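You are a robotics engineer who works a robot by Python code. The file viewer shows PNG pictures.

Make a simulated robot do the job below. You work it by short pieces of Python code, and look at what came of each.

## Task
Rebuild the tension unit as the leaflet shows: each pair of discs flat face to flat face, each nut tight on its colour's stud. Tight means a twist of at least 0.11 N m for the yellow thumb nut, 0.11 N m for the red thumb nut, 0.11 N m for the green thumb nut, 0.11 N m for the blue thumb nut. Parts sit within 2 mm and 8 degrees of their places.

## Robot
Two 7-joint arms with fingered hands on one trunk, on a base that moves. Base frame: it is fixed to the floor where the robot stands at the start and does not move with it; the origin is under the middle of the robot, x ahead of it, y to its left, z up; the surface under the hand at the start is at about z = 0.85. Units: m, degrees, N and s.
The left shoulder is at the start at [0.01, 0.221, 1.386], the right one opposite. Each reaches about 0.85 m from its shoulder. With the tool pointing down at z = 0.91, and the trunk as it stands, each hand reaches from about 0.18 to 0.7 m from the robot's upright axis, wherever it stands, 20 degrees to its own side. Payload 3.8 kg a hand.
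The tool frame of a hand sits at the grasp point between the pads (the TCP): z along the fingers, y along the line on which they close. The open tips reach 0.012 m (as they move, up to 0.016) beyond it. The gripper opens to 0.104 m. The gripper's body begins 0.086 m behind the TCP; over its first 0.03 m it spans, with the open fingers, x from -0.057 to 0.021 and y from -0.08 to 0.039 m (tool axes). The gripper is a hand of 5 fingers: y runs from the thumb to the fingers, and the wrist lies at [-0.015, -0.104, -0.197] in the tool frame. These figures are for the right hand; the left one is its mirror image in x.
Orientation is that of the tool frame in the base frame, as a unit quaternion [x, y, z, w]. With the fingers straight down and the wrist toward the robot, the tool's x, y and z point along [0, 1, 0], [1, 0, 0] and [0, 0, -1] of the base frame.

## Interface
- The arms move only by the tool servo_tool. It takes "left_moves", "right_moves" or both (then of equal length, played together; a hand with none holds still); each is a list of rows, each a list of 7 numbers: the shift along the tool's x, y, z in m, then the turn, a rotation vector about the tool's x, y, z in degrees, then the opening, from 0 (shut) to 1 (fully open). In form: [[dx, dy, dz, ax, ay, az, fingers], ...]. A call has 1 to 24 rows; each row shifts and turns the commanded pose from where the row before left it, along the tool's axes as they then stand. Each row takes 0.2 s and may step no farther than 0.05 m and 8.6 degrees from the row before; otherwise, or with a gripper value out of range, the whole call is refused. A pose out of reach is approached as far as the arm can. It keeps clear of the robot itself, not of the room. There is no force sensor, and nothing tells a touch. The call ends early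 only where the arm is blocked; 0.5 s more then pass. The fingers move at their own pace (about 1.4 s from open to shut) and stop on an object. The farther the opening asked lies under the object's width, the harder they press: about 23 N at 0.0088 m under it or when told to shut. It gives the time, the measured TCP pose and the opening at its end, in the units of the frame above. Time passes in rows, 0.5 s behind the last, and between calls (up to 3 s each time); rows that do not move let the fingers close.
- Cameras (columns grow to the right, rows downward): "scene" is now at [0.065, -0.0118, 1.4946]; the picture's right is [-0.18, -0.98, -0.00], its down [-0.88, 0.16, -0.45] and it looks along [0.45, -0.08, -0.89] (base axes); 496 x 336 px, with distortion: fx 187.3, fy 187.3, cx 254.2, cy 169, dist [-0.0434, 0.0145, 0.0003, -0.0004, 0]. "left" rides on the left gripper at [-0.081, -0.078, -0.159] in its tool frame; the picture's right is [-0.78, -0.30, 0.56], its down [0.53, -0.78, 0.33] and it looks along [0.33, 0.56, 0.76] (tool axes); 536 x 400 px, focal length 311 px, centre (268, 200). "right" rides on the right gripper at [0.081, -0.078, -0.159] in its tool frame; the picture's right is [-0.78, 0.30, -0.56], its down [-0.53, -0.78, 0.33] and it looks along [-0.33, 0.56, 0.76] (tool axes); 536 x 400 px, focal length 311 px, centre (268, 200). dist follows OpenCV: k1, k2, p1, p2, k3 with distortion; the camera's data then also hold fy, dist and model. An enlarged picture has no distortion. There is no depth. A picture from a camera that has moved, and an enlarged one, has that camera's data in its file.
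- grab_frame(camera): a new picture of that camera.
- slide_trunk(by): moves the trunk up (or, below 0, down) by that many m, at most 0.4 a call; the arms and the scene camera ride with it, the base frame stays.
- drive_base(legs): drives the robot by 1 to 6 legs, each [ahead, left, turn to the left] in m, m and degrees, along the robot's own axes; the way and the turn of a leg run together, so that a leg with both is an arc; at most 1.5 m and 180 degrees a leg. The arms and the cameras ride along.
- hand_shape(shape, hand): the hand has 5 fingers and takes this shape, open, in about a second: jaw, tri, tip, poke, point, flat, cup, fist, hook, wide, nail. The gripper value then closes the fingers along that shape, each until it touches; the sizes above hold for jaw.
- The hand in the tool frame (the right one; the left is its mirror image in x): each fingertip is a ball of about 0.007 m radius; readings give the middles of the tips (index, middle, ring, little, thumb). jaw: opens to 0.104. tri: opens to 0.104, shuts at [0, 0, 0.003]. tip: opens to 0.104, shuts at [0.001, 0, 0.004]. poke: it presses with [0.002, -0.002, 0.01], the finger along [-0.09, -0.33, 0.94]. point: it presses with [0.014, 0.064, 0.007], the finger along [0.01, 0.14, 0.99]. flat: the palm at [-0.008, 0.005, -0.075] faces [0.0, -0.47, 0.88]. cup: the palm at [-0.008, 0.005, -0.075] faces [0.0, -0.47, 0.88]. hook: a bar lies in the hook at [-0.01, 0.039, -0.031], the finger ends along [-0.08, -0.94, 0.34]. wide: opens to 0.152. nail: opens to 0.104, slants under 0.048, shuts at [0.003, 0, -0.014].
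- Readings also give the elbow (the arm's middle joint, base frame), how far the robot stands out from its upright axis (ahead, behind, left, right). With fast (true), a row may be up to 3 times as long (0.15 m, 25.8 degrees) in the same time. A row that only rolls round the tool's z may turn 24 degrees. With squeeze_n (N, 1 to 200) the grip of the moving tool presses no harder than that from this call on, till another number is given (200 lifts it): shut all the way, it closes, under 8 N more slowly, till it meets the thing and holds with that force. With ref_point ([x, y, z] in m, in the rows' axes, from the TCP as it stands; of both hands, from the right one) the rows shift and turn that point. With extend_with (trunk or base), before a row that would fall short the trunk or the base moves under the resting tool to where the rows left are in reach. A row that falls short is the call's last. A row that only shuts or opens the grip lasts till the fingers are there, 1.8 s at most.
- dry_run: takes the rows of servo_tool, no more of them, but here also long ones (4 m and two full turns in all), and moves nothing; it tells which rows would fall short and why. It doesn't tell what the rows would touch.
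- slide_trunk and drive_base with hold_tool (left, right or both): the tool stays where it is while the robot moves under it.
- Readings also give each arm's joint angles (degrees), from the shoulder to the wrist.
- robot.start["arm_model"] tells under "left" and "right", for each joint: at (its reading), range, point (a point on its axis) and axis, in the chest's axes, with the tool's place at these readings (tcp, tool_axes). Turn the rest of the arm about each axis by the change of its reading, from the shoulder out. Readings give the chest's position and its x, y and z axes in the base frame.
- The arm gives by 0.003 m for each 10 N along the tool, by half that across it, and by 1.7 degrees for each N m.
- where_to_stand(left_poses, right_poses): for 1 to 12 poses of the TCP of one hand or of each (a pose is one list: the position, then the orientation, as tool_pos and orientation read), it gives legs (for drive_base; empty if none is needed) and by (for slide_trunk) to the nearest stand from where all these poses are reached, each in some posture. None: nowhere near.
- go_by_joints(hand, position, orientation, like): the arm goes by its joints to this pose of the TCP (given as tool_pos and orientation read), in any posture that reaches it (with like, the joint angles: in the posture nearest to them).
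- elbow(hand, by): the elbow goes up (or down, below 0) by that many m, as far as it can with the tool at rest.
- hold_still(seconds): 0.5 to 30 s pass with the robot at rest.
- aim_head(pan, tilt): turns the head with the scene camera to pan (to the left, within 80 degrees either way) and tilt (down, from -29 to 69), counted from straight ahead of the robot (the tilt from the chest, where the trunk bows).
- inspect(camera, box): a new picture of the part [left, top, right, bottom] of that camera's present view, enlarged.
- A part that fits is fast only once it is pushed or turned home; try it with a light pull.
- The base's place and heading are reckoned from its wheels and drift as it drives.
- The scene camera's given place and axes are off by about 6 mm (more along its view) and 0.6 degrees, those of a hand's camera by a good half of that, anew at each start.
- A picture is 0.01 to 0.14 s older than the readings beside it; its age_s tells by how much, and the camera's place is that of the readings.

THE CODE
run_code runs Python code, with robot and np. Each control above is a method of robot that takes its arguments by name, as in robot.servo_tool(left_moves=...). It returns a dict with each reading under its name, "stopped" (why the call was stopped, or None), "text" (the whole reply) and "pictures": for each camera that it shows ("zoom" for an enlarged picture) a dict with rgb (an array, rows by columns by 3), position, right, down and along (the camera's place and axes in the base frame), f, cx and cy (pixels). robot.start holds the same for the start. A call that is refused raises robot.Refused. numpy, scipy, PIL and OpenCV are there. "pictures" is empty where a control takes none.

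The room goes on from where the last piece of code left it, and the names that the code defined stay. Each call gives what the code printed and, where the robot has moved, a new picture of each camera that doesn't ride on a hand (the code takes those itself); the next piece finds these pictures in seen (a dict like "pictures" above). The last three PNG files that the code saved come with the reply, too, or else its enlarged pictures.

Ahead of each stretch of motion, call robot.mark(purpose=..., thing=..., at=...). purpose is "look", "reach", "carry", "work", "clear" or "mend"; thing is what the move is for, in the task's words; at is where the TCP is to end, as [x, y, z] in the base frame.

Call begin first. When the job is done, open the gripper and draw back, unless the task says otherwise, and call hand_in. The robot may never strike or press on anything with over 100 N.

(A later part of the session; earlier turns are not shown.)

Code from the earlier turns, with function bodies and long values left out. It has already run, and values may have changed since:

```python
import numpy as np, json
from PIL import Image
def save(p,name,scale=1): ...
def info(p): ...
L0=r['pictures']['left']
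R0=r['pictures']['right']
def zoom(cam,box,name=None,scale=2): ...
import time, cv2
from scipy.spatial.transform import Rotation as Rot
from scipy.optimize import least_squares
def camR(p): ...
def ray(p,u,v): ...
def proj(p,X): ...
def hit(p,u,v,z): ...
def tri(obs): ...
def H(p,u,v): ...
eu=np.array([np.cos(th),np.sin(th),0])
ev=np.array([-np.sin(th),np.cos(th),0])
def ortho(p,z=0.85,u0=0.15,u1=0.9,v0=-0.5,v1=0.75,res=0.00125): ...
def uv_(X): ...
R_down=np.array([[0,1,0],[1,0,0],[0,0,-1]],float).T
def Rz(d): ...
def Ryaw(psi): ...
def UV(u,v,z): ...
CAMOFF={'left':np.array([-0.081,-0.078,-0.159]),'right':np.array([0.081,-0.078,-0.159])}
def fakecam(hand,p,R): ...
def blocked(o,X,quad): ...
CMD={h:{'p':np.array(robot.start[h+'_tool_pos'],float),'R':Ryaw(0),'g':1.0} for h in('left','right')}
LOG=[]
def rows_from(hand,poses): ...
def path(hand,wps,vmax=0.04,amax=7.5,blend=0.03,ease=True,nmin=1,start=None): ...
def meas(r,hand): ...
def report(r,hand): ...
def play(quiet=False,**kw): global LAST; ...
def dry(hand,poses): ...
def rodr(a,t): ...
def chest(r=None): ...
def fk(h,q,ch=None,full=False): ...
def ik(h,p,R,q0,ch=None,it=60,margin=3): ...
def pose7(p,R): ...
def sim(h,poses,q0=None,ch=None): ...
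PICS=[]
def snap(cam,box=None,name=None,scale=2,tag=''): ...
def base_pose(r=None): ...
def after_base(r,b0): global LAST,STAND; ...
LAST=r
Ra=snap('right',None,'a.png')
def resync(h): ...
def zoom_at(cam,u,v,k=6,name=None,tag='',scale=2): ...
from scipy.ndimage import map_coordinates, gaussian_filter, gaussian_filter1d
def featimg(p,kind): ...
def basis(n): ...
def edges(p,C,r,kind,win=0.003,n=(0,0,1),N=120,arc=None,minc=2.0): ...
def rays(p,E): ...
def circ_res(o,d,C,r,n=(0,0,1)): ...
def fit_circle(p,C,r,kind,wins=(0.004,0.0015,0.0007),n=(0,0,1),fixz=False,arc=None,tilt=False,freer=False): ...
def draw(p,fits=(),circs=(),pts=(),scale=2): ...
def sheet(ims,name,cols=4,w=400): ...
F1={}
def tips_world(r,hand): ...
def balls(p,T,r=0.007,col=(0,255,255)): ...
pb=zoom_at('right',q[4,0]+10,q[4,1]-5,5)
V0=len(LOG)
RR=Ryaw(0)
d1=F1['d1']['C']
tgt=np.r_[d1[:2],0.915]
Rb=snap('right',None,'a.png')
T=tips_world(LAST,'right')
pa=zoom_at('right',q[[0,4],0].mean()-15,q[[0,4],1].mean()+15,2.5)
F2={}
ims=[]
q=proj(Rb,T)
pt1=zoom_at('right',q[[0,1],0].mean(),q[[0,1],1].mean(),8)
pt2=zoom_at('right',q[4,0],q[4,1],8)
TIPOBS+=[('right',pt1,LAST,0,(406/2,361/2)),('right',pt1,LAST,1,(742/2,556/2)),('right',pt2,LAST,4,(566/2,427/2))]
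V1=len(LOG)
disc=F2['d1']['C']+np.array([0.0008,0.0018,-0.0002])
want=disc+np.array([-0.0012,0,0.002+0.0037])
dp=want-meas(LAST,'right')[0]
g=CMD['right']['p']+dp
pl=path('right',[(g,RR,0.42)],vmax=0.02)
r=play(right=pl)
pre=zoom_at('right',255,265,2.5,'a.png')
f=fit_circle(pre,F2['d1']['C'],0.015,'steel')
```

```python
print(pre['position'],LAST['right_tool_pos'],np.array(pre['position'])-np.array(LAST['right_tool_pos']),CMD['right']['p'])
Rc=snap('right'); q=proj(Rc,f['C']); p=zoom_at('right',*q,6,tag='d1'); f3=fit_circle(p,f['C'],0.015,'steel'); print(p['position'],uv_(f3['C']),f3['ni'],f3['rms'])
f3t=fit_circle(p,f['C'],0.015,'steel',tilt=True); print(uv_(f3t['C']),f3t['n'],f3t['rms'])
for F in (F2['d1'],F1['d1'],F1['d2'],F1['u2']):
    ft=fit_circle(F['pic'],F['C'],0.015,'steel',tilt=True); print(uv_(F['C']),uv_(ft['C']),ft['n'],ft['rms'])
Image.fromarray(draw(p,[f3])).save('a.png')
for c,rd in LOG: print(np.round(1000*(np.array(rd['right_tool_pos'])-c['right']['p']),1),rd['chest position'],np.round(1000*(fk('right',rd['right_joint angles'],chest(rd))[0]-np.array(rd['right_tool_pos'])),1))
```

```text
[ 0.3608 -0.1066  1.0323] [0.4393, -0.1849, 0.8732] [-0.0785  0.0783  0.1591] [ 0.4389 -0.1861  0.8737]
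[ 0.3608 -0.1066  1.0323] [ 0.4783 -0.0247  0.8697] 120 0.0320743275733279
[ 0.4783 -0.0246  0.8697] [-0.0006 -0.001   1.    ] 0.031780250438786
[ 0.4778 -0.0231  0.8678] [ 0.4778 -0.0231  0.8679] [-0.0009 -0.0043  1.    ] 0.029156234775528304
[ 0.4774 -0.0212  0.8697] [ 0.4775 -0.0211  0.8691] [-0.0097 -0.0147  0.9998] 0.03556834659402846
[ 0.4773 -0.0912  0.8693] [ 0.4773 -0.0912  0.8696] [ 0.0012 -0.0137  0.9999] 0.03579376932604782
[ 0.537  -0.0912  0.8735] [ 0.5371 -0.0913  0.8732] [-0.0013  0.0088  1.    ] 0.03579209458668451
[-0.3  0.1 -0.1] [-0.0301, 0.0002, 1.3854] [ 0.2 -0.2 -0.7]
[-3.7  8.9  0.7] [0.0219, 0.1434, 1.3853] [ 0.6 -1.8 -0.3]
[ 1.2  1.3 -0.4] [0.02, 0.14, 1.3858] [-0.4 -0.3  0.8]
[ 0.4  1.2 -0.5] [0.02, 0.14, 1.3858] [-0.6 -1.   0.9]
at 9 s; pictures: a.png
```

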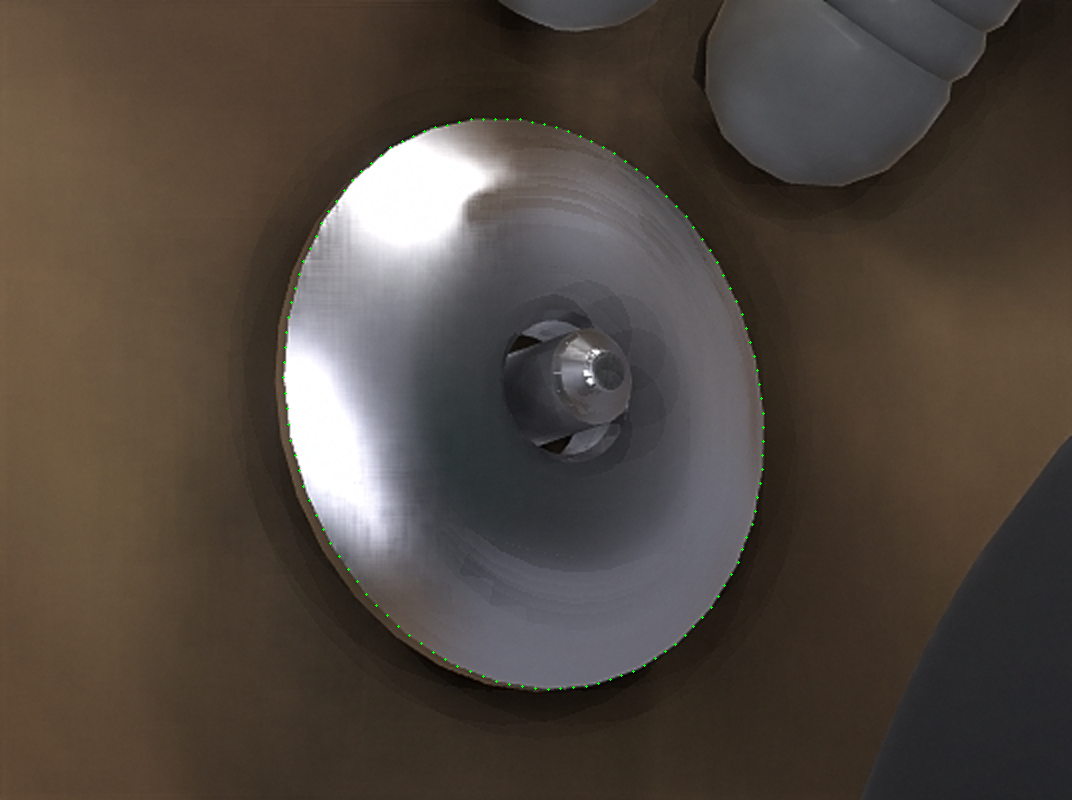

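```python
def symR(hand):
    s=1 if hand=='right' else -1
    Ms=[R_down.T@camR(L0)*np.array([[-1],[1],[1]])*np.array([[-1,1,1]]),R_down.T@camR(R0),Ryaw(-0.1).T@camR(Ra),Ryaw(-0.1).T@camR(Rb),Ryaw(-0.1).T@camR(Rc)]
    M=Rot.from_matrix(np.array(Ms)).mean().as_matrix()
    return M if s==1 else M*np.array([[-1],[1],[1]])*np.array([[-1,1,1]])
MNT0={h:(CAMOFF[h].copy(),symR(h)) for h in CMD}; MNT={h:(MNT0[h][0].copy(),MNT0[h][1].copy()) for h in CMD}
print(MNT0['right'][1].T)
def setcam(p,hp,hR,m=None):
    t,M=m or MNT[p['cam']]; A=hR@M; q=dict(p); q['position']=hp+hR@t; q['right'],q['down'],q['along']=A[:,0],A[:,1],A[:,2]; return q
def recam(p): c=p['cmd'][p['cam']]; return setcam(p,c['p'],c['R'])
def camdirs(p,E): return np.c_[(E[:,0]-p['cx'])/p['f'],(E[:,1]-p['cy'])/p['f'],np.ones(len(E))]
OBS=[]   # circle observations of things at rest
def addobs(name,f,r=None,sig=0.06,sb=0.04):
    p=f['pic']; D=camdirs(p,f['E'][f['inl']]); D=D[::max(1,len(D)//24)]
    OBS.append({'name':name,'hand':p['cam'],'view':(p['cam'],p['pose_id']),'p':p['cmd'][p['cam']]['p'],'R':p['cmd'][p['cam']]['R'],'D':D,'r':f['r'],'sig':sig,'sb':sb,'C':f['C'],'stand':p['stand']})
for p in PICS:
    if p['cam']=='right' and p['pose_id']==V0: p['cmd']['right']={'p':np.array([0.452,-0.2993,1.122]),'R':Ryaw(0),'g':1}
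for k,F in F1.items():
    if k!='f4': addobs(k,F)
for k,F in F2.items(): addobs(k,F)
addobs('d1',f3)
TIPS=[(h,camdirs(p,np.array([uv]))[0],np.array(rd[h+'_fingertips'][i])) for h,p,rd,i,uv in TIPOBS]
from scipy.sparse import lil_matrix
def BA(hand,obs=None,tips=None,sp=0.35,sr=0.06,freer=(),verbose=True,tipsig=0.8,extra=None):
    obs=[o for o in (obs or OBS) if o['hand']==hand]; tips=[t for t in (TIPS if tips is None else tips) if t[0]==hand]
    names=sorted({o['name'] for o in obs}); views=sorted({o['view'] for o in obs})
    C0={n:np.mean([o['C'] for o in obs if o['name']==n],0) for n in names}
    iN={n:9+3*i for i,n in enumerate(names)}; b=9+3*len(names); iV={v:b+6*i for i,v in enumerate(views)}; b+=6*len(views); iB=b; b+=len(obs); iR={k:b+i for i,k in enumerate(freer)}; nx=b+len(freer)
    def mount(x): return MNT0[hand][0]+x[:3]*1e-3, Rot.from_rotvec(x[3:6],degrees=True).as_matrix()@MNT0[hand][1]
    def res(x):
        t,M=mount(x); out=[x[:3]/2.2,x[3:6]/0.3,x[6:9]/0.1]; VP={}
        for v in views:
            j=iV[v]; out+=[x[j:j+3]/sp,x[j+3:j+6]/sr]; VP[v]=(x[j:j+3]*1e-3,Rot.from_rotvec(x[j+3:j+6]+x[6:9],degrees=True).as_matrix())
        for i,o in enumerate(obs):
            dp,dR=VP[o['view']]; R=dR@o['R']; org=o['p']+dp+R@t; d=o['D']@(R@M).T
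            C=C0[o['name']]+x[iN[o['name']]:iN[o['name']]+3]*1e-3
            rr=o['r']+x[iB+i]*1e-3+sum(x[j]*1e-3 for k,j in iR.items() if o['name'].startswith(k))
            out+=[circ_res(org,d,C,rr)*1000/o['sig'],[x[iB+i]/o['sb']]]
        for h,d,X in tips:
            dd=M@d; dd/=np.linalg.norm(dd); out.append(np.cross(X-t,dd)*1000/tipsig)
        if extra: out.append(extra({n:C0[n]+x[iN[n]:iN[n]+3]*1e-3 for n in names}))
        return np.concatenate(out)
    s=least_squares(res,np.zeros(nx),loss='soft_l1',f_scale=2.0,max_nfev=30); x=s.x
    cov=np.linalg.pinv(s.jac.T@s.jac); sd=np.sqrt(np.diag(cov))
    LM={n:C0[n]+x[iN[n]:iN[n]+3]*1e-3 for n in names}
    if verbose:
        print('mount dt',x[:3].round(2),'+-',sd[:3].round(2),'dr',x[3:6].round(2),'+-',sd[3:6].round(2),'tool rot',x[6:9].round(2),'cost',round(2*s.cost/len(s.fun),2))
        for v in views: print('  view',v,x[iV[v]:iV[v]+6].round(2))
        for n in names: print('  ',n,uv_(LM[n]),sd[iN[n]:iN[n]+3].round(2))
        for k,j in iR.items(): print('  radius',k,x[j].round(3),sd[j].round(3))
    return mount(x),LM,{v:x[iV[v]:iV[v]+6] for v in views},x
m,LM,VW,x=BA('right'); print('TCP cmd',uv_(CMD['right']['p']), 'disc in tool',CMD['right']['R'].T@(LM['d1']-CMD['right']['p']))
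```

```text
[[-0.7757  0.2974 -0.5566]
 [-0.536  -0.776   0.3323]
 [-0.3331  0.5562  0.7614]]
mount dt [ 2.07 -0.38 -0.58] +- [0.81 0.8  1.14] dr [ 0.16 -0.13 -0.23] +- [0.12 0.12 0.21] tool rot [-0.03  0.01  0.  ] cost 0.34
  view ('right', 2) [ 0.05 -0.9  -0.02 -0.01 -0.   -0.01]
  view ('right', 3) [0.33 0.42 0.06 0.   0.02 0.01]
  view ('right', 4) [-0.4   0.2  -0.04 -0.   -0.02  0.  ]
   d1 [ 0.476  -0.0212  0.871 ] [0.73 0.71 1.17]
   d2 [ 0.4762 -0.0912  0.8709] [0.75 0.73 1.63]
   d3 [ 0.4762 -0.1608  0.8721] [0.83 0.79 1.63]
   f1 [ 0.5978 -0.0201  0.8732] [0.99 0.79 1.94]
   f2 [ 0.5965 -0.0911  0.8733] [0.97 0.81 1.93]
   f3 [ 0.6005 -0.1397  0.8622] [1.02 0.88 1.98]
   u1 [ 0.5358 -0.0211  0.8746] [0.8  0.72 1.62]
   u2 [ 0.5359 -0.091   0.8746] [0.8  0.72 1.62]
   u3 [ 0.5364 -0.161   0.8737] [0.87 0.73 1.19]
TCP cmd [ 0.4761 -0.0232  0.8737] disc in tool [0.0019 0.0005 0.0027]
at 9 s; pictures: none, as the robot has not moved
```

```python
MNT['right']=m
g=CMD['right']['p']+RR@np.array([0.0015,-0.0005,-0.001])
r=play(right=[(g,RR,0.36),(g,RR,0.0)],squeeze_n=8); print(r['right_fingertips'])
p=recam(zoom_at('right',252,262,4,'a.png'))
f=fit_circle(p,LM['d1'],0.015,'steel',tilt=True); 
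def intool(hand,X,c=None): c=c or CMD[hand]; return c['R'].T@(X-c['p'])
print(intool('right',f['C'])*1000,f['n'],f['ni'],f['rms']); Image.fromarray(draw(p,[f])).save('a.png')
```

```text
right t 10.9 stop None uvz [ 0.4768 -0.0221  0.8742] err mm [ 1.7 -0.2 -0.5] rot [0.   0.   0.16] w 0.0206 elbow [ 0.0595 -0.1356  1.106 ] q [-15.8, 12.0, 11.4, 103.0, 20.6, -52.9, -10.2]
[[0.0086, 0.019, 0.0045], [-0.0085, 0.0169, 0.0023], [-0.0245, -0.0064, -0.0578], [-0.0358, -0.0082, -0.0642], [0.0001, -0.02, 0.0038]]
[2.0183 0.0398 4.0067] [ 0.0049 -0.0014  1.    ] 77 0.044774861542586704
at 11 s; pictures: scene, a.png
```

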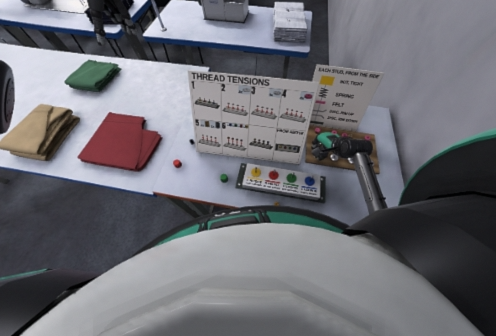

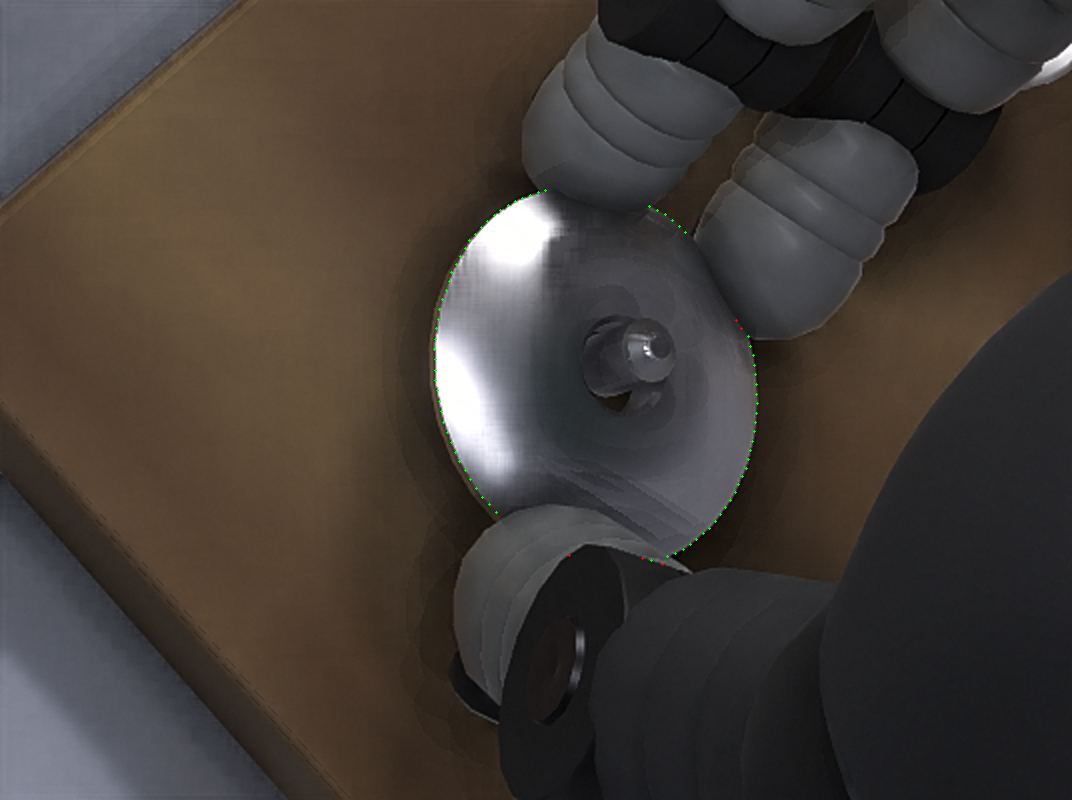

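```python
HELD={'right':intool('right',f['C'])}
# clearance model (table frame)
def seg2d(P,a,b):
    d=b-a; t=np.clip(((P-a)@d)/(d@d),0,1); return np.linalg.norm(P-a-t[:,None]*d,axis=1)
LEAF={'L1':(np.array([0.42,0.85]),np.array([0.567,1.113]),0.045,0.468),'L2':(np.array([0.637,0.85]),np.array([0.755,1.06]),-0.192,0.055)}
def handpts(hand,p,R,g):
    s=1 if hand=='right' else -1; w=0.052*max(g,0.2); pts=[]
    for x in(-0.009,0.009):
        pts+=[(x,w+0.007,0.003,0.008),(x,w+0.016,-0.015,0.010),(x,min(w+0.024,0.062),-0.04,0.011),(x,min(w+0.018,0.05),-0.065,0.012)]
    pts+=[(0,-w-0.007,0.003,0.008),(0,-w-0.016,-0.018,0.011),(0,min(-w-0.012,-0.035),-0.045,0.014),(0,-0.04,-0.075,0.02)]
    pts+=[(x,y,z,0.016) for x in(-0.042,-0.017,0.008) for y,z in((0.025,-0.085),(0.0,-0.11),(-0.035,-0.125),(-0.06,-0.11))]
    pts+=[(-0.03,0.015,-0.05,0.013),(-0.043,0.012,-0.055,0.013)]
    pts+=[(0.085,-0.085,-0.168,0.03),(0.04,-0.09,-0.18,0.02),(-0.015,-0.07,-0.152,0.042),(-0.015,-0.104,-0.197,0.052)]
    A=np.array(pts); A[:,0]*=s
    return p+A[:,:3]@R.T,A[:,3]
def clearance(hand,poses,q0=None,ch=None,show=True):
    o=sim(hand,poses,q0,ch); best={}
    for i,((p,R,g),(q,e,pts)) in enumerate(zip(poses,o)):
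        P,rad=handpts(hand,p,R,g); t=np.linspace(0,1,8)[:,None]
        P=np.vstack([P,pts[3]+t*(pts[5]-pts[3]),pts[3:4]]); rad=np.r_[rad,np.full(8,0.035),0.065]
        U=np.c_[P@eu,P@ev,P[:,2]]; D={'wall':U[:,1]+0.384-rad}
        for k,(a,b,v0,v1) in LEAF.items():
            D[k]=np.hypot(seg2d(U[:,[0,2]],a,b),np.maximum(0,np.maximum(v0-U[:,1],U[:,1]-v1)))-rad
        for k,d in D.items():
            if k not in best or d.min()<best[k][0]: best[k]=(round(float(d.min()),3),i,int(d.argmin()))
        best['ik']=max(best.get('ik',0),round(float(e),4))
    if show: print(hand,'clear',best,'q end',np.round(o[-1][0]))
    return best
Sb=snap('scene')
SF={};ims=[]
for k,(u,v) in {'Y':(640,431),'R':(684,437),'G':(728,444),'B':(773,452)}.items():
    p=zoom_at('scene',u/2.5,v/2.5,6); f_=fit_circle(p,hit(Sb,u/2.5,v/2.5,0.89),0.018,'sat',wins=(0.005,0.002,0.001)); SF[k]=f_; print(k,uv_(f_['C']),f_['ni'],f_['rms']); ims.append(draw(p,[f_],scale=1))
for k in('d3','d4','u4'):
    X=LM['d3'] if k=='d3' else (LM['d3']-0.07*ev if k=='d4' else LM['u3']-0.07*ev)
    q=proj(Sb,X); p=zoom_at('scene',*q,6); ims.append(draw(p,circs=[(X,0.015)],scale=1))
sheet(ims,'a.png')
```

```text
Y [0.3545 0.2055 0.892 ] 96 0.09441113568072754
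R [0.3558 0.1417 0.8884] 87 0.10558131645842261
G [0.357  0.0772 0.8851] 82 0.10331151082755018
B [0.3548 0.0138 0.8893] 81 0.09257745891966004
at 11 s; pictures: a.png
```

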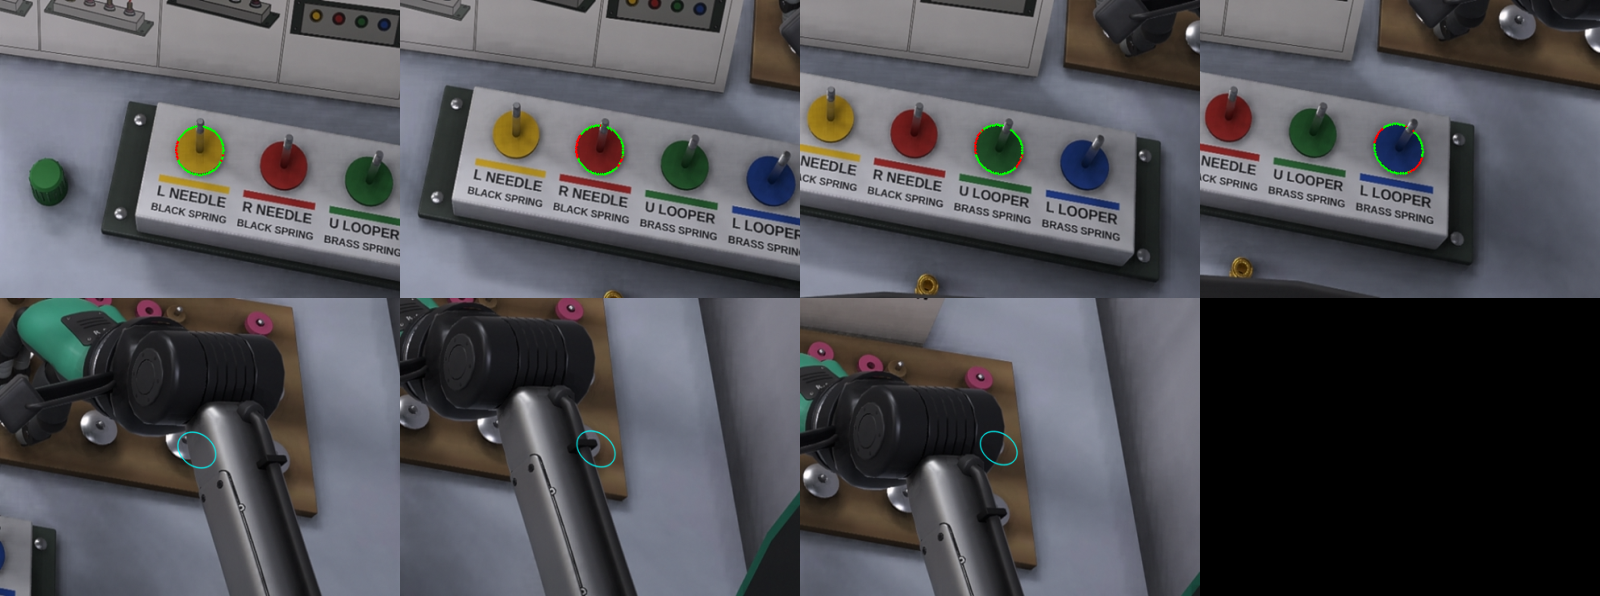

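```python
c=CMD['right']['p']
pl=path('right',[(c+[0,0,0.016],RR,0)],vmax=0.008,ease=False)
st={'p':pl[-1][0],'R':RR,'g':0}
pl+=path('right',[(c+[0,0,0.05],RR,0),(UV(0.385,0.015,0.975),RR,0),(UV(0.355,0.195,0.97),RR,0)],vmax=0.04,blend=0.03,start=st)
print(len(pl)); b=clearance('right',pl)
assert min(b[k][0] for k in('wall','L1','L2'))>0.008
robot.mark(purpose='carry',thing='rim-down disc to the yellow stud',at=UV(0.355,0.195,0.903).tolist())
r=play(right=pl); print(r['right_fingertips'])
Rd=recam(snap('right',None,'a.png')); p=recam(zoom_at('right',225,268,2.5,'b.png'))
```

```text
12
right clear {'wall': (0.18, 3, 38), 'L1': (0.029, 3, 6), 'L2': (0.132, 0, 1), 'ik': 0.0001} q end [-22. -10. -19. 124. -23. -68.  11.]
right t 13.8 stop None uvz [0.3541 0.1953 0.9704] err mm [-0.9  0.3  0.4] rot [-0.16  0.    0.  ] w 0.0 elbow [ 0.0774 -0.117   1.0973] q [-11.0, 13.8, -31.0, 124.1, -14.7, -76.6, 34.3]
[[0.008, 0.0032, 0.0043], [-0.009, 0.003, 0.0028], [-0.0251, -0.006, -0.0643], [-0.0358, -0.0071, -0.069], [-0.0004, -0.0042, 0.0028]]
at 14 s; pictures: scene, a.png, b.png
```

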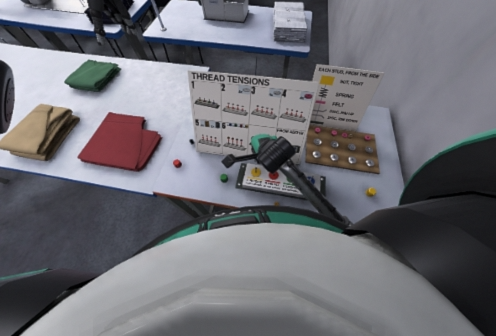

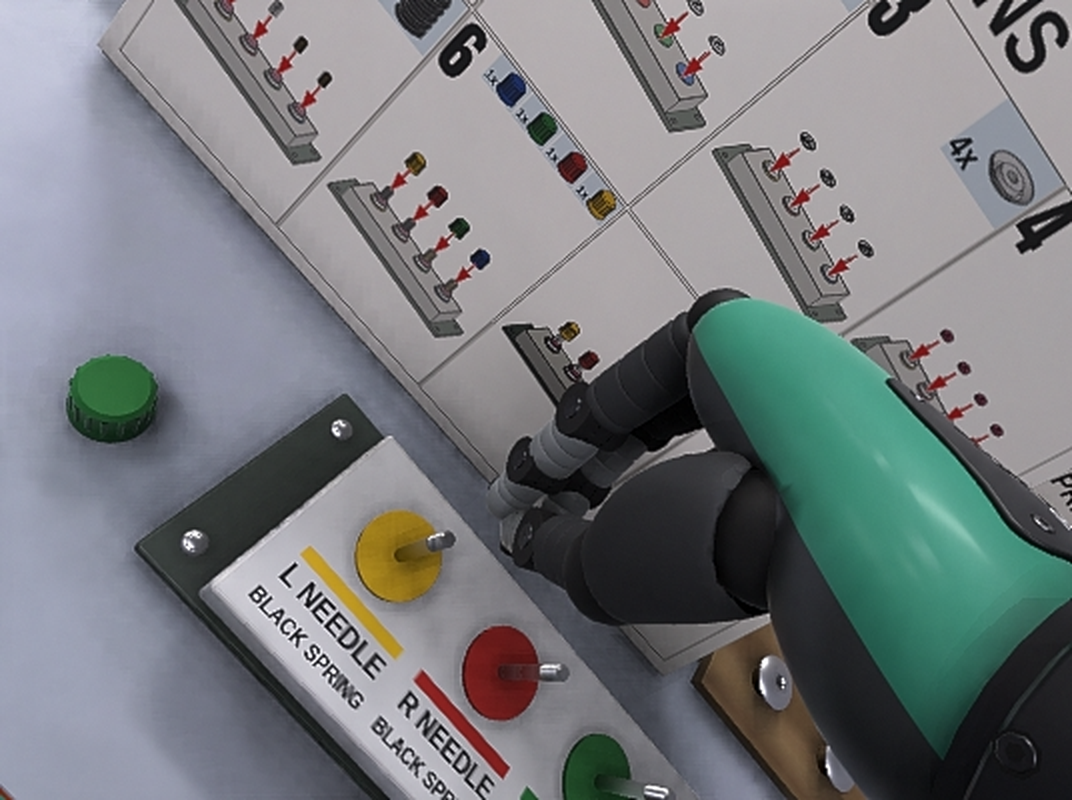

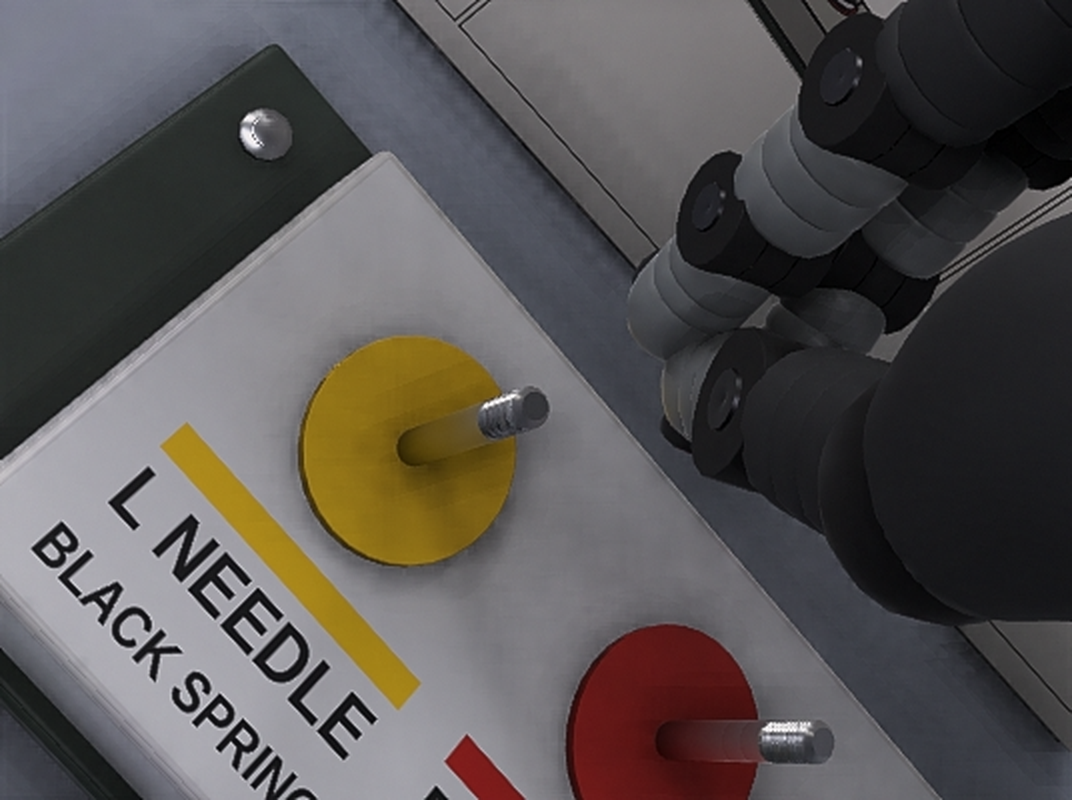

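```python
q=proj(Rd,LM['d1']); p=recam(zoom_at('right',*q,6,'a.png'))
f=fit_circle(p,LM['d1'],0.015,'steel',tilt=True); print(uv_(f['C']),f['n'],f['ni'],f['rms'])
ims=[];F4={}
for k,(u,v) in {'Y':(399,556),'R':(501,672),'G':(598,780)}.items():
    p=recam(zoom_at('right',u/2+8,v/2,5)); f_=fit_circle(p,hit(Rd,u/2,v/2,0.889),0.018,'rgb',wins=(0.003,0.0008,0.0005)); F4[k]=f_; print(k,uv_(f_['C']),f_['ni'],f_['rms']); ims.append(draw(p,[f_],scale=2))
Image.fromarray(ims[0]).save('b.png'); Image.fromarray(ims[1]).save('c.png')
```

```text
[ 0.4787 -0.0207  0.869 ] [-0.      0.0011  1.    ] 114 0.05853000419716466
Y [0.348  0.2014 0.8889] 114 0.04164826015125413
R [0.3451 0.1396 0.8955] 70 0.11040705185235697
G [0.3418 0.0814 0.9027] 50 0.08638930643767566
at 14 s; pictures: a.png, b.png, c.png
```

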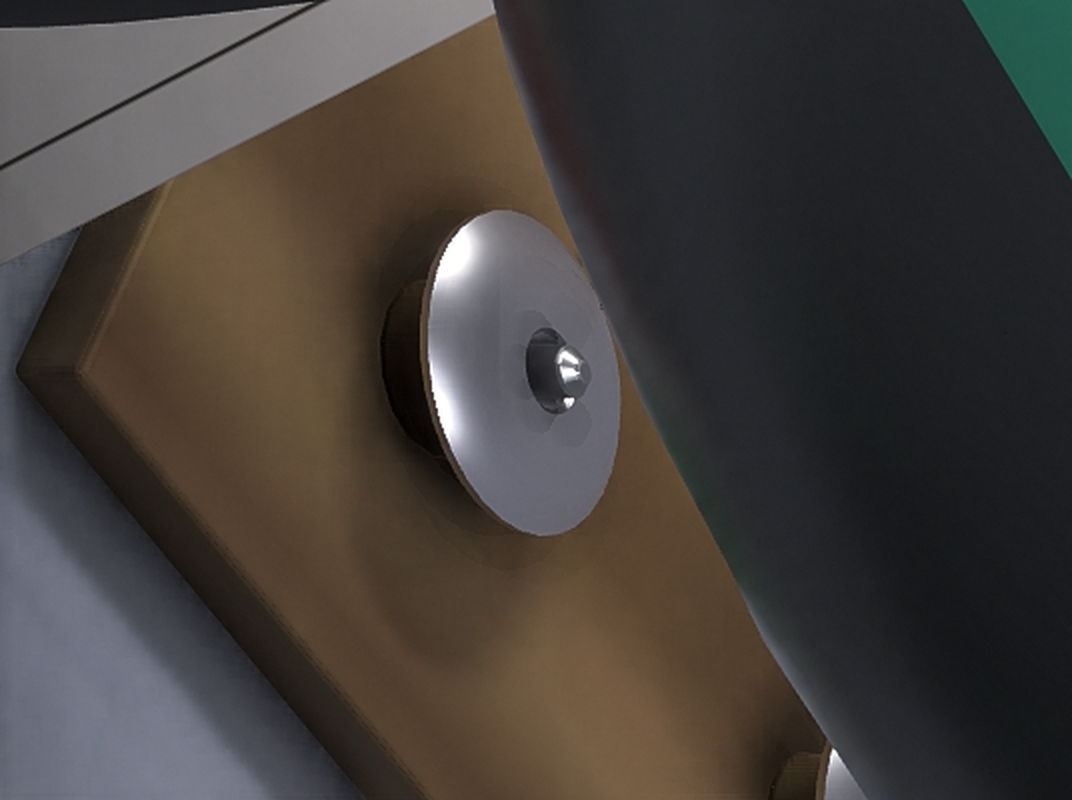

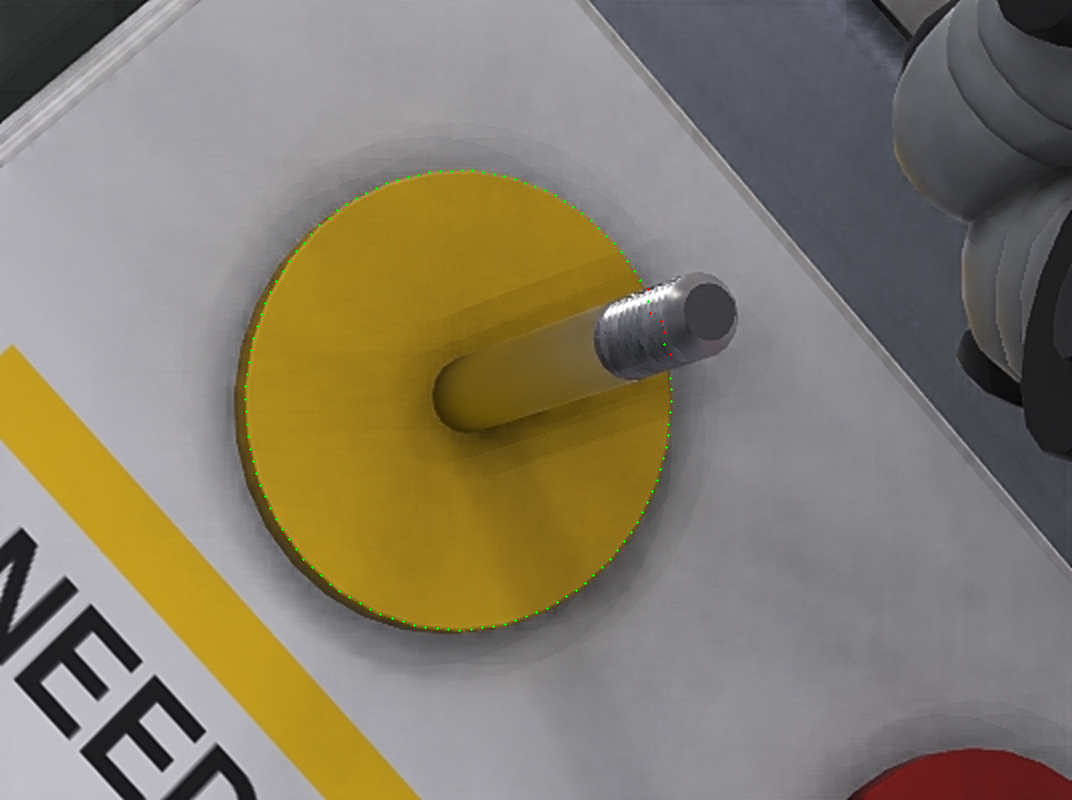

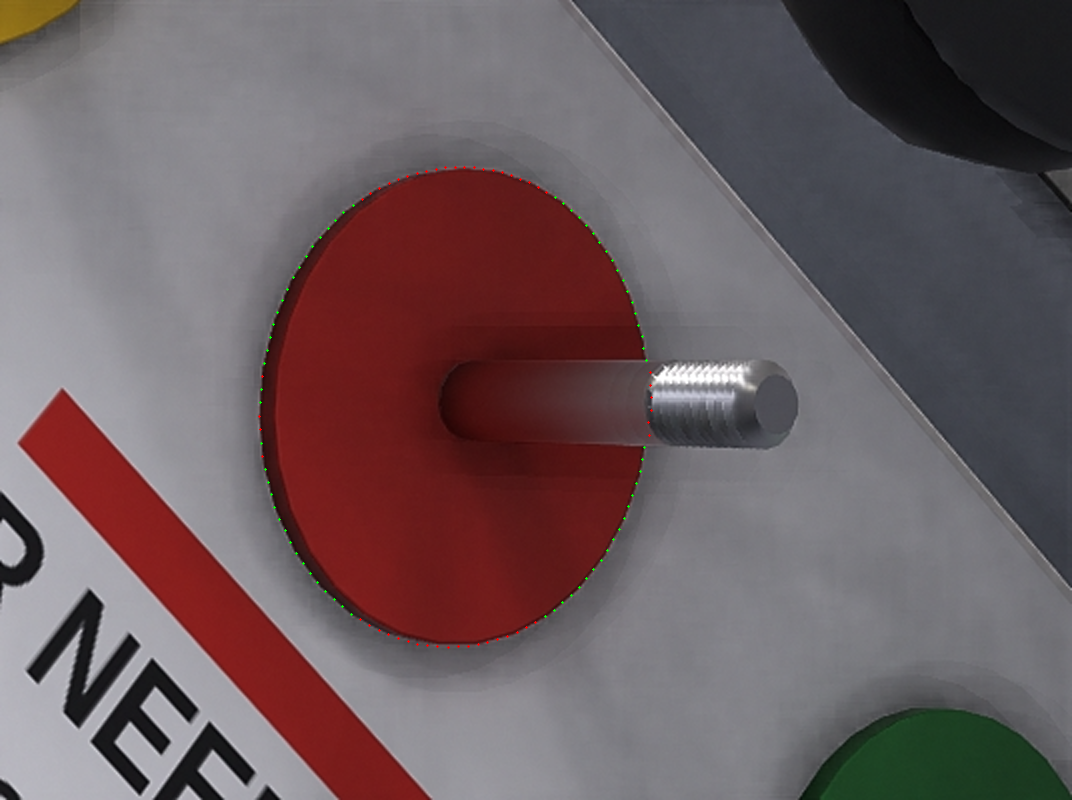

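```python
def densify(shape,step=0.0005):
    S=np.array(shape,float); out=[S[0]]
    for a,b in zip(S[:-1],S[1:]):
        n=max(1,int(np.ceil(abs(b[0]-a[0])/step))); out+=[a+(b-a)*k/n for k in range(1,n+1)]
    return np.array(out)
def sil_res(o,d,C,S,n=(0,0,1)):
    n=np.asarray(n,float); t=(((C-o)@n)+S[:,0])[None,:]/(d@n)[:,None]
    P=o+d[:,None,:]*t[...,None]-C-S[None,:,0,None]*n
    return (np.linalg.norm(P,axis=2)-S[None,:,1]).min(1)
def sil_pts(p,C,S,n=(0,0,1),N=120):
    n=np.asarray(n,float); a,b=basis(n); t=np.linspace(0,2*np.pi,72,endpoint=False); d=np.cos(t)[:,None]*a+np.sin(t)[:,None]*b
    K=S[np.unique(np.r_[0,np.where(np.abs(np.diff(S[:,1],2))>1e-7)[0]+1,len(S)-1])] if len(S)>2 else S
    Q=proj(p,C+K[:,0,None,None]*n+K[:,1,None,None]*d[None]).reshape(-1,2)
    from scipy.spatial import ConvexHull
    Hh=Q[ConvexHull(Q).vertices]; Hh=np.vstack([Hh,Hh[:1]]); s=np.r_[0,np.cumsum(np.linalg.norm(np.diff(Hh,axis=0),axis=1))]
    at=lambda x:np.c_[np.interp(x%s[-1],s,Hh[:,0]),np.interp(x%s[-1],s,Hh[:,1])]
    x=np.linspace(0,s[-1],N,endpoint=False); q=at(x); tg=at(x+2)-at(x-2); nr=np.c_[tg[:,1],-tg[:,0]]; nr/=np.linalg.norm(nr,axis=1)[:,None]
    return q,nr*np.sign(((q-q.mean(0))*nr).sum(1))[:,None]
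def find_edges(p,q0,nr,wp,kind,minc=2.0):
    s=np.arange(-wp,wp,0.25); Q=q0[:,None]+s[None,:,None]*nr[:,None]; Hh,W=p['rgb'].shape[:2]
    if kind=='rgb':
        pr=np.stack([map_coordinates(gaussian_filter(p['rgb'][...,k].astype(float),0.6),[Q[...,1]-.5,Q[...,0]-.5],order=1) for k in range(3)],-1)
        gr=np.linalg.norm(gaussian_filter1d(pr,2,axis=1,order=1),axis=-1)*4
    else:
        pr=map_coordinates(featimg(p,kind),[Q[...,1]-.5,Q[...,0]-.5],order=1); gr=-gaussian_filter1d(pr,2,axis=1,order=1)*4
    k=gr[:,2:-2].argmax(1)+2; i=np.arange(len(k)); g0,g1,g2=gr[i,k-1],gr[i,k],gr[i,k+1]
    off=np.clip(0.5*(g0-g2)/np.minimum(g0-2*g1+g2,-1e-9),-1,1); E=q0+(s[k]+0.25*off)[:,None]*nr
    ok=(g1>minc)&(Q[...,0].min(1)>1)&(Q[...,0].max(1)<W-1)&(Q[...,1].min(1)>1)&(Q[...,1].max(1)<Hh-1)
    return E[ok]
def fit_sil(p,C,shape,kind,wins=(0.003,0.001,0.0005),n=(0,0,1),fixz=False,tilt=False,tol=0.2,keep=None,N=120):
    C=np.array(C,float); n=np.array(n,float); S=densify(shape)
    for w in wins:
        q,nr=sil_pts(p,C,S,n,N); sc=p['f']/((C-np.array(p['position']))@np.array(p['along']))
        if keep is not None: m=keep(q); q,nr=q[m],nr[m]
        E=find_edges(p,q,nr,max(2.5,w*sc),kind)
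        if len(E)<12: return None
        o,d=rays(p,E)
        def un(x):
            nn=n+(np.r_[x[3],x[4],0]*0.02 if tilt else 0); return C+np.r_[x[0],x[1],0 if fixz else x[2]]*1e-3,S,nn/np.linalg.norm(nn)
        x=np.zeros(5)
        for fs in (max(0.3,w*250),0.08): x=least_squares(lambda x:np.r_[sil_res(o,d,*un(x))*1000,x*1e-3],x,loss='cauchy',f_scale=fs).x
        C,_,n=un(x)
    e=sil_res(o,d,C,S,n)*1000; inl=np.abs(e)<tol
    return {'C':C,'S':S,'r':None,'n':n,'E':E,'inl':inl,'ni':int(inl.sum()),'rms':float(np.sqrt((e[inl]**2).mean())) if inl.any() else 9,'pic':p}
for t in (0.001,0.0012,0.0015,0.002):
    print(t,[(k,uv_(f_['C']),f_['ni'],round(f_['rms'],3)) for k in 'YRG' for f_ in [fit_sil(F4[k]['pic'],hit(F4[k]['pic'],*proj(F4[k]['pic'],F4[k]['C']),0.889),[(-t,0.018),(0,0.018)],'rgb' if k!='Y' else 'sat')]])
pc=recam(PICS[[i for i,p in enumerate(PICS) if p['cam']=='right' and p['pose_id']==len(LOG)][2]])
pv=recam([p for p in PICS if p['cam']=='right' and p['pose_id']==V1][1])
for n,a,b in (('top',(82,372),(104,370)),('bottom',(17,370),(89,382))):
    X,e=tri([H(pc,*a),H(pv,*b)]); print(n,uv_(X),e)
print('stud top',[uv_(hit(F4[k]['pic'],u/2,v/2,z)) for k,(u,v) in (('Y',(711,311)),('R',(776,404))) for z in (0.929,0.93)])
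```

```text
0.001 [('Y', array([0.3465, 0.2019, 0.8919]), 105, 0.09), ('R', array([0.3462, 0.1382, 0.893 ]), 91, 0.097), ('G', array([0.3448, 0.0766, 0.8962]), 61, 0.083)]
0.0012 [('Y', array([0.3467, 0.2019, 0.8915]), 110, 0.086), ('R', array([0.3465, 0.138 , 0.8925]), 96, 0.094), ('G', array([0.3453, 0.0758, 0.8952]), 62, 0.073)]
0.0015 [('Y', array([0.3469, 0.2018, 0.891 ]), 112, 0.071), ('R', array([0.3468, 0.1375, 0.8917]), 104, 0.087), ('G', array([0.346 , 0.0747, 0.8938]), 67, 0.074)]
0.002 [('Y', array([0.3473, 0.2016, 0.8903]), 112, 0.047), ('R', array([0.3474, 0.1368, 0.8904]), 113, 0.062), ('G', array([0.3471, 0.0728, 0.8914]), 66, 0.047)]
top [0.4428 0.0185 0.8579] [1.21, 1.21]
bottom [0.443  0.0181 0.8492] [1.31, 1.31]
stud top [array([0.3494, 0.2005, 0.929 ]), array([0.3489, 0.2007, 0.93  ]), array([0.3494, 0.1344, 0.929 ]), array([0.3489, 0.135 , 0.93  ])]
at 14 s; pictures: none, as the robot has not moved
```

```python
BASE=[(-0.0024,0.018),(0,0.018)]
for t in (0.002,0.0023,0.0025,0.003):
    print(t,[(k,uv_(f_['C']),f_['ni'],round(f_['rms'],3)) for k in 'YRG' for f_ in [fit_sil(F4[k]['pic'],hit(F4[k]['pic'],*proj(F4[k]['pic'],F4[k]['C']),0.889),[(-t,0.018),(0,0.018)],'rgb' if k!='Y' else 'sat')]])
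def addobs(name,f,sig=0.06,sb=0.04,nmax=24):
    p=f['pic']; D=camdirs(p,f['E'][f['inl']]); D=D[::max(1,len(D)//nmax)]
    S=f['S'] if f.get('S') is not None else np.array([[0,f['r']]])
    OBS.append({'name':name,'hand':p['cam'],'view':(p['cam'],p['pose_id']),'p':p['cmd'][p['cam']]['p'],'R':p['cmd'][p['cam']]['R'],'D':D,'S':S,'sig':sig,'sb':sb,'C':f['C'],'stand':p['stand']})
def addpt(name,p,uv,C,sig=0.1):
    OBS.append({'name':name,'hand':p['cam'],'view':(p['cam'],p['pose_id']),'p':p['cmd'][p['cam']]['p'],'R':p['cmd'][p['cam']]['R'],'D':camdirs(p,np.array([uv])),'S':None,'sig':sig,'sb':1,'C':np.array(C),'stand':p['stand']})
for o in OBS:
    if 'S' not in o: o['S']=np.array([[0,o['r']]])
def BA(hand,obs=None,tips=None,sp=0.35,sr=0.06,freer=(),verbose=True,tipsig=0.8,extra=None,loose=()):
    obs=[o for o in (obs or OBS) if o['hand']==hand]; tips=[t for t in (TIPS if tips is None else tips) if t[0]==hand]
    names=sorted({o['name'] for o in obs}); views=sorted({o['view'] for o in obs})
    C0={n:np.mean([o['C'] for o in obs if o['name']==n],0) for n in names}
    iN={n:9+3*i for i,n in enumerate(names)}; b=9+3*len(names); iV={v:b+6*i for i,v in enumerate(views)}; b+=6*len(views); iB=b; b+=len(obs); iR={k:b+i for i,k in enumerate(freer)}; nx=b+len(freer)
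    def mount(x): return MNT0[hand][0]+x[:3]*1e-3, Rot.from_rotvec(x[3:6],degrees=True).as_matrix()@MNT0[hand][1]
    def res(x):
        t,M=mount(x); out=[x[:3]/2.2,x[3:6]/0.3,x[6:9]/0.1,x[9:9+3*len(names)]/30]; VP={}
        for v in views:
            j=iV[v]; out+=[x[j:j+3]/(sp*(4 if v in loose else 1)),x[j+3:j+6]/sr]; VP[v]=(x[j:j+3]*1e-3,Rot.from_rotvec(x[j+3:j+6]+x[6:9],degrees=True).as_matrix())
        for i,o in enumerate(obs):
            dp,dR=VP[o['view']]; R=dR@o['R']; org=o['p']+dp+R@t; d=o['D']@(R@M).T
            C=C0[o['name']]+x[iN[o['name']]:iN[o['name']]+3]*1e-3
            if o['S'] is None: e=np.cross(C-org,d[0]/np.linalg.norm(d[0]))*1000
            else: e=sil_res(org,d,C,o['S'])*1000-x[iB+i]-sum(x[j] for k,j in iR.items() if o['name'][0] in k)
            out+=[e/o['sig'],[x[iB+i]/o['sb']]]
        for h,d,X in tips:
            dd=M@d; dd/=np.linalg.norm(dd); out.append(np.cross(X-t,dd)*1000/tipsig)
        if extra: out.append(extra({n:C0[n]+x[iN[n]:iN[n]+3]*1e-3 for n in names}))
        return np.concatenate(out)
    s=least_squares(res,np.zeros(nx),loss='soft_l1',f_scale=2.0,max_nfev=15); x=s.x
    cov=np.linalg.pinv(s.jac.T@s.jac); sd=np.sqrt(np.diag(cov))
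    LM={n:C0[n]+x[iN[n]:iN[n]+3]*1e-3 for n in names}
    if verbose:
        print('mount dt',x[:3].round(2),'+-',sd[:3].round(2),'dr',x[3:6].round(2),'+-',sd[3:6].round(2),'tool rot',x[6:9].round(2),'cost',round(2*s.cost/len(s.fun),2))
        for v in views: print('  view',v,x[iV[v]:iV[v]+6].round(2))
        for n in names: print('  ',n,uv_(LM[n]),sd[iN[n]:iN[n]+3].round(2))
        for k,j in iR.items(): print('  radius',k,x[j].round(3),sd[j].round(3))
    return mount(x),LM,{v:x[iV[v]:iV[v]+6] for v in views},x
def rules(L):
    e=[]
    for grp in(('d1','d2','d3','d4'),('u1','u2','u3','u4'),('f1','f2','f4'),('Y','R','G','B'),('tY','tR','tG','tB')):
        g=[L[k][2] for k in grp if k in L]
        e+=[(z-np.mean(g))*1000/0.1 for z in g]
    for k in 'YRGB':
        if k in L and 't'+k in L: e+=list((L[k]-L['t'+k])[:2]*1000/0.05)
    for a,b,c in('YRG','RGB'):
        if a in L and b in L and c in L: e+=list((L[a]+L[c]-2*L[b])[:2]*1000/0.05)
    if 'ct' in L: e+=list((L['ct']-L['cb'])[:2]*1000/0.2)
    return np.array(e)
for k in 'YRG':
    f_=fit_sil(F4[k]['pic'],hit(F4[k]['pic'],*proj(F4[k]['pic'],F4[k]['C']),0.889),BASE,'rgb' if k!='Y' else 'sat'); addobs(k,f_)
addpt('tY',F4['Y']['pic'],(711/2,311/2),UV(0.349,0.2005,0.929),0.07); addpt('tR',F4['R']['pic'],(776/2,404/2),UV(0.349,0.135,0.929),0.07)
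addpt('ct',pc,(41,186),UV(.443,.018,.858),0.3); addpt('ct',pv,(52,185),UV(.443,.018,.858),0.3)
addpt('cb',pc,(8.5,185),UV(.443,.018,.85),0.3); addpt('cb',pv,(44.5,191),UV(.443,.018,.85),0.3)
f=fit_circle(pc,LM['d1'],0.015,'steel'); addobs('d1b',f,sb=0.08)
rules0=rules
def rules1(L): return np.r_[rules0(L),(L['d1b']-L['d1'])*1000/np.array([0.8,0.8,0.1])]
t0=time.time(); m,LM,VW,x=BA('right',extra=rules1,freer=('YRGB','f','du'),loose=[('right',2)]); print(time.time()-t0)
```

```text
0.002 [('Y', array([0.3473, 0.2016, 0.8903]), 112, 0.047), ('R', array([0.3474, 0.1368, 0.8904]), 113, 0.062), ('G', array([0.3471, 0.0728, 0.8914]), 66, 0.047)]
0.0023 [('Y', array([0.3475, 0.2015, 0.8899]), 112, 0.039), ('R', array([0.3477, 0.1365, 0.8897]), 114, 0.044), ('G', array([0.3478, 0.0718, 0.89  ]), 68, 0.038)]
0.0025 [('Y', array([0.3477, 0.2014, 0.8896]), 112, 0.04), ('R', array([0.3479, 0.1362, 0.8893]), 115, 0.04), ('G', array([0.3482, 0.071 , 0.889 ]), 68, 0.036)]
0.003 [('Y', array([0.348 , 0.2013, 0.8889]), 113, 0.06), ('R', array([0.3484, 0.1357, 0.8883]), 115, 0.051), ('G', array([0.3494, 0.0691, 0.8865]), 69, 0.055)]
mount dt [ 0.13 -0.02  0.08] +- [0.83 0.75 1.15] dr [ 0.09  0.24 -0.15] +- [0.12 0.18 0.15] tool rot [-0.23 -0.06 -0.01] cost 3.28
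  view ('right', 2) [-0.03 -0.09 -0.03 -0.29  0.05 -0.12]
  view ('right', 3) [ 0.32 -0.11  0.05  0.27 -0.19  0.08]
  view ('right', 4) [-0.15  0.   -0.08  0.    0.02  0.  ]
  view ('right', 6) [-0.15  0.32 -0.02 -0.2   0.07  0.03]
   G [0.3481 0.0715 0.8894] [1.11 5.91 7.3 ]
   R [0.348  0.1363 0.8896] [1.68 4.11 7.29]
   Y [0.3478 0.2011 0.8899] [2.33 2.33 7.31]
   cb [0.443 0.018 0.85 ] [0.8  0.78 1.53]
   ct [0.443 0.018 0.858] [0.8  0.77 1.45]
   d1 [ 0.4776 -0.0223  0.869 ] [0.81 0.8  1.44]
   d1b [ 0.4784 -0.0205  0.869 ] [0.96 1.35 1.44]
   d2 [ 0.4773 -0.0914  0.8694] [0.81 0.99 1.49]
   d3 [ 0.4772 -0.1612  0.8701] [0.85 1.23 1.58]
   f1 [ 0.5989 -0.0207  0.8727] [ 6.9   0.98 15.5 ]
   f2 [ 0.5976 -0.0917  0.8723] [ 5.92  3.   15.5 ]
   f3 [ 0.6013 -0.1402  0.8617] [ 5.45  4.75 15.96]
   tR [0.349 0.135 0.929] [1.72 4.24 6.15]
   tY [0.349  0.2005 0.929 ] [2.39 2.42 6.15]
   u1 [ 0.537  -0.0215  0.8738] [1.01 0.87 1.81]
   u2 [ 0.5371 -0.0913  0.8734] [0.96 1.06 1.67]
   u3 [ 0.5375 -0.162   0.8714] [0.96 1.29 1.47]
  radius YRGB -0.059 0.559
  radius f -0.002 0.42
  radius du 0.014 0.07
3.4137725830078125
at 14 s; pictures: none, as the robot has not moved
```

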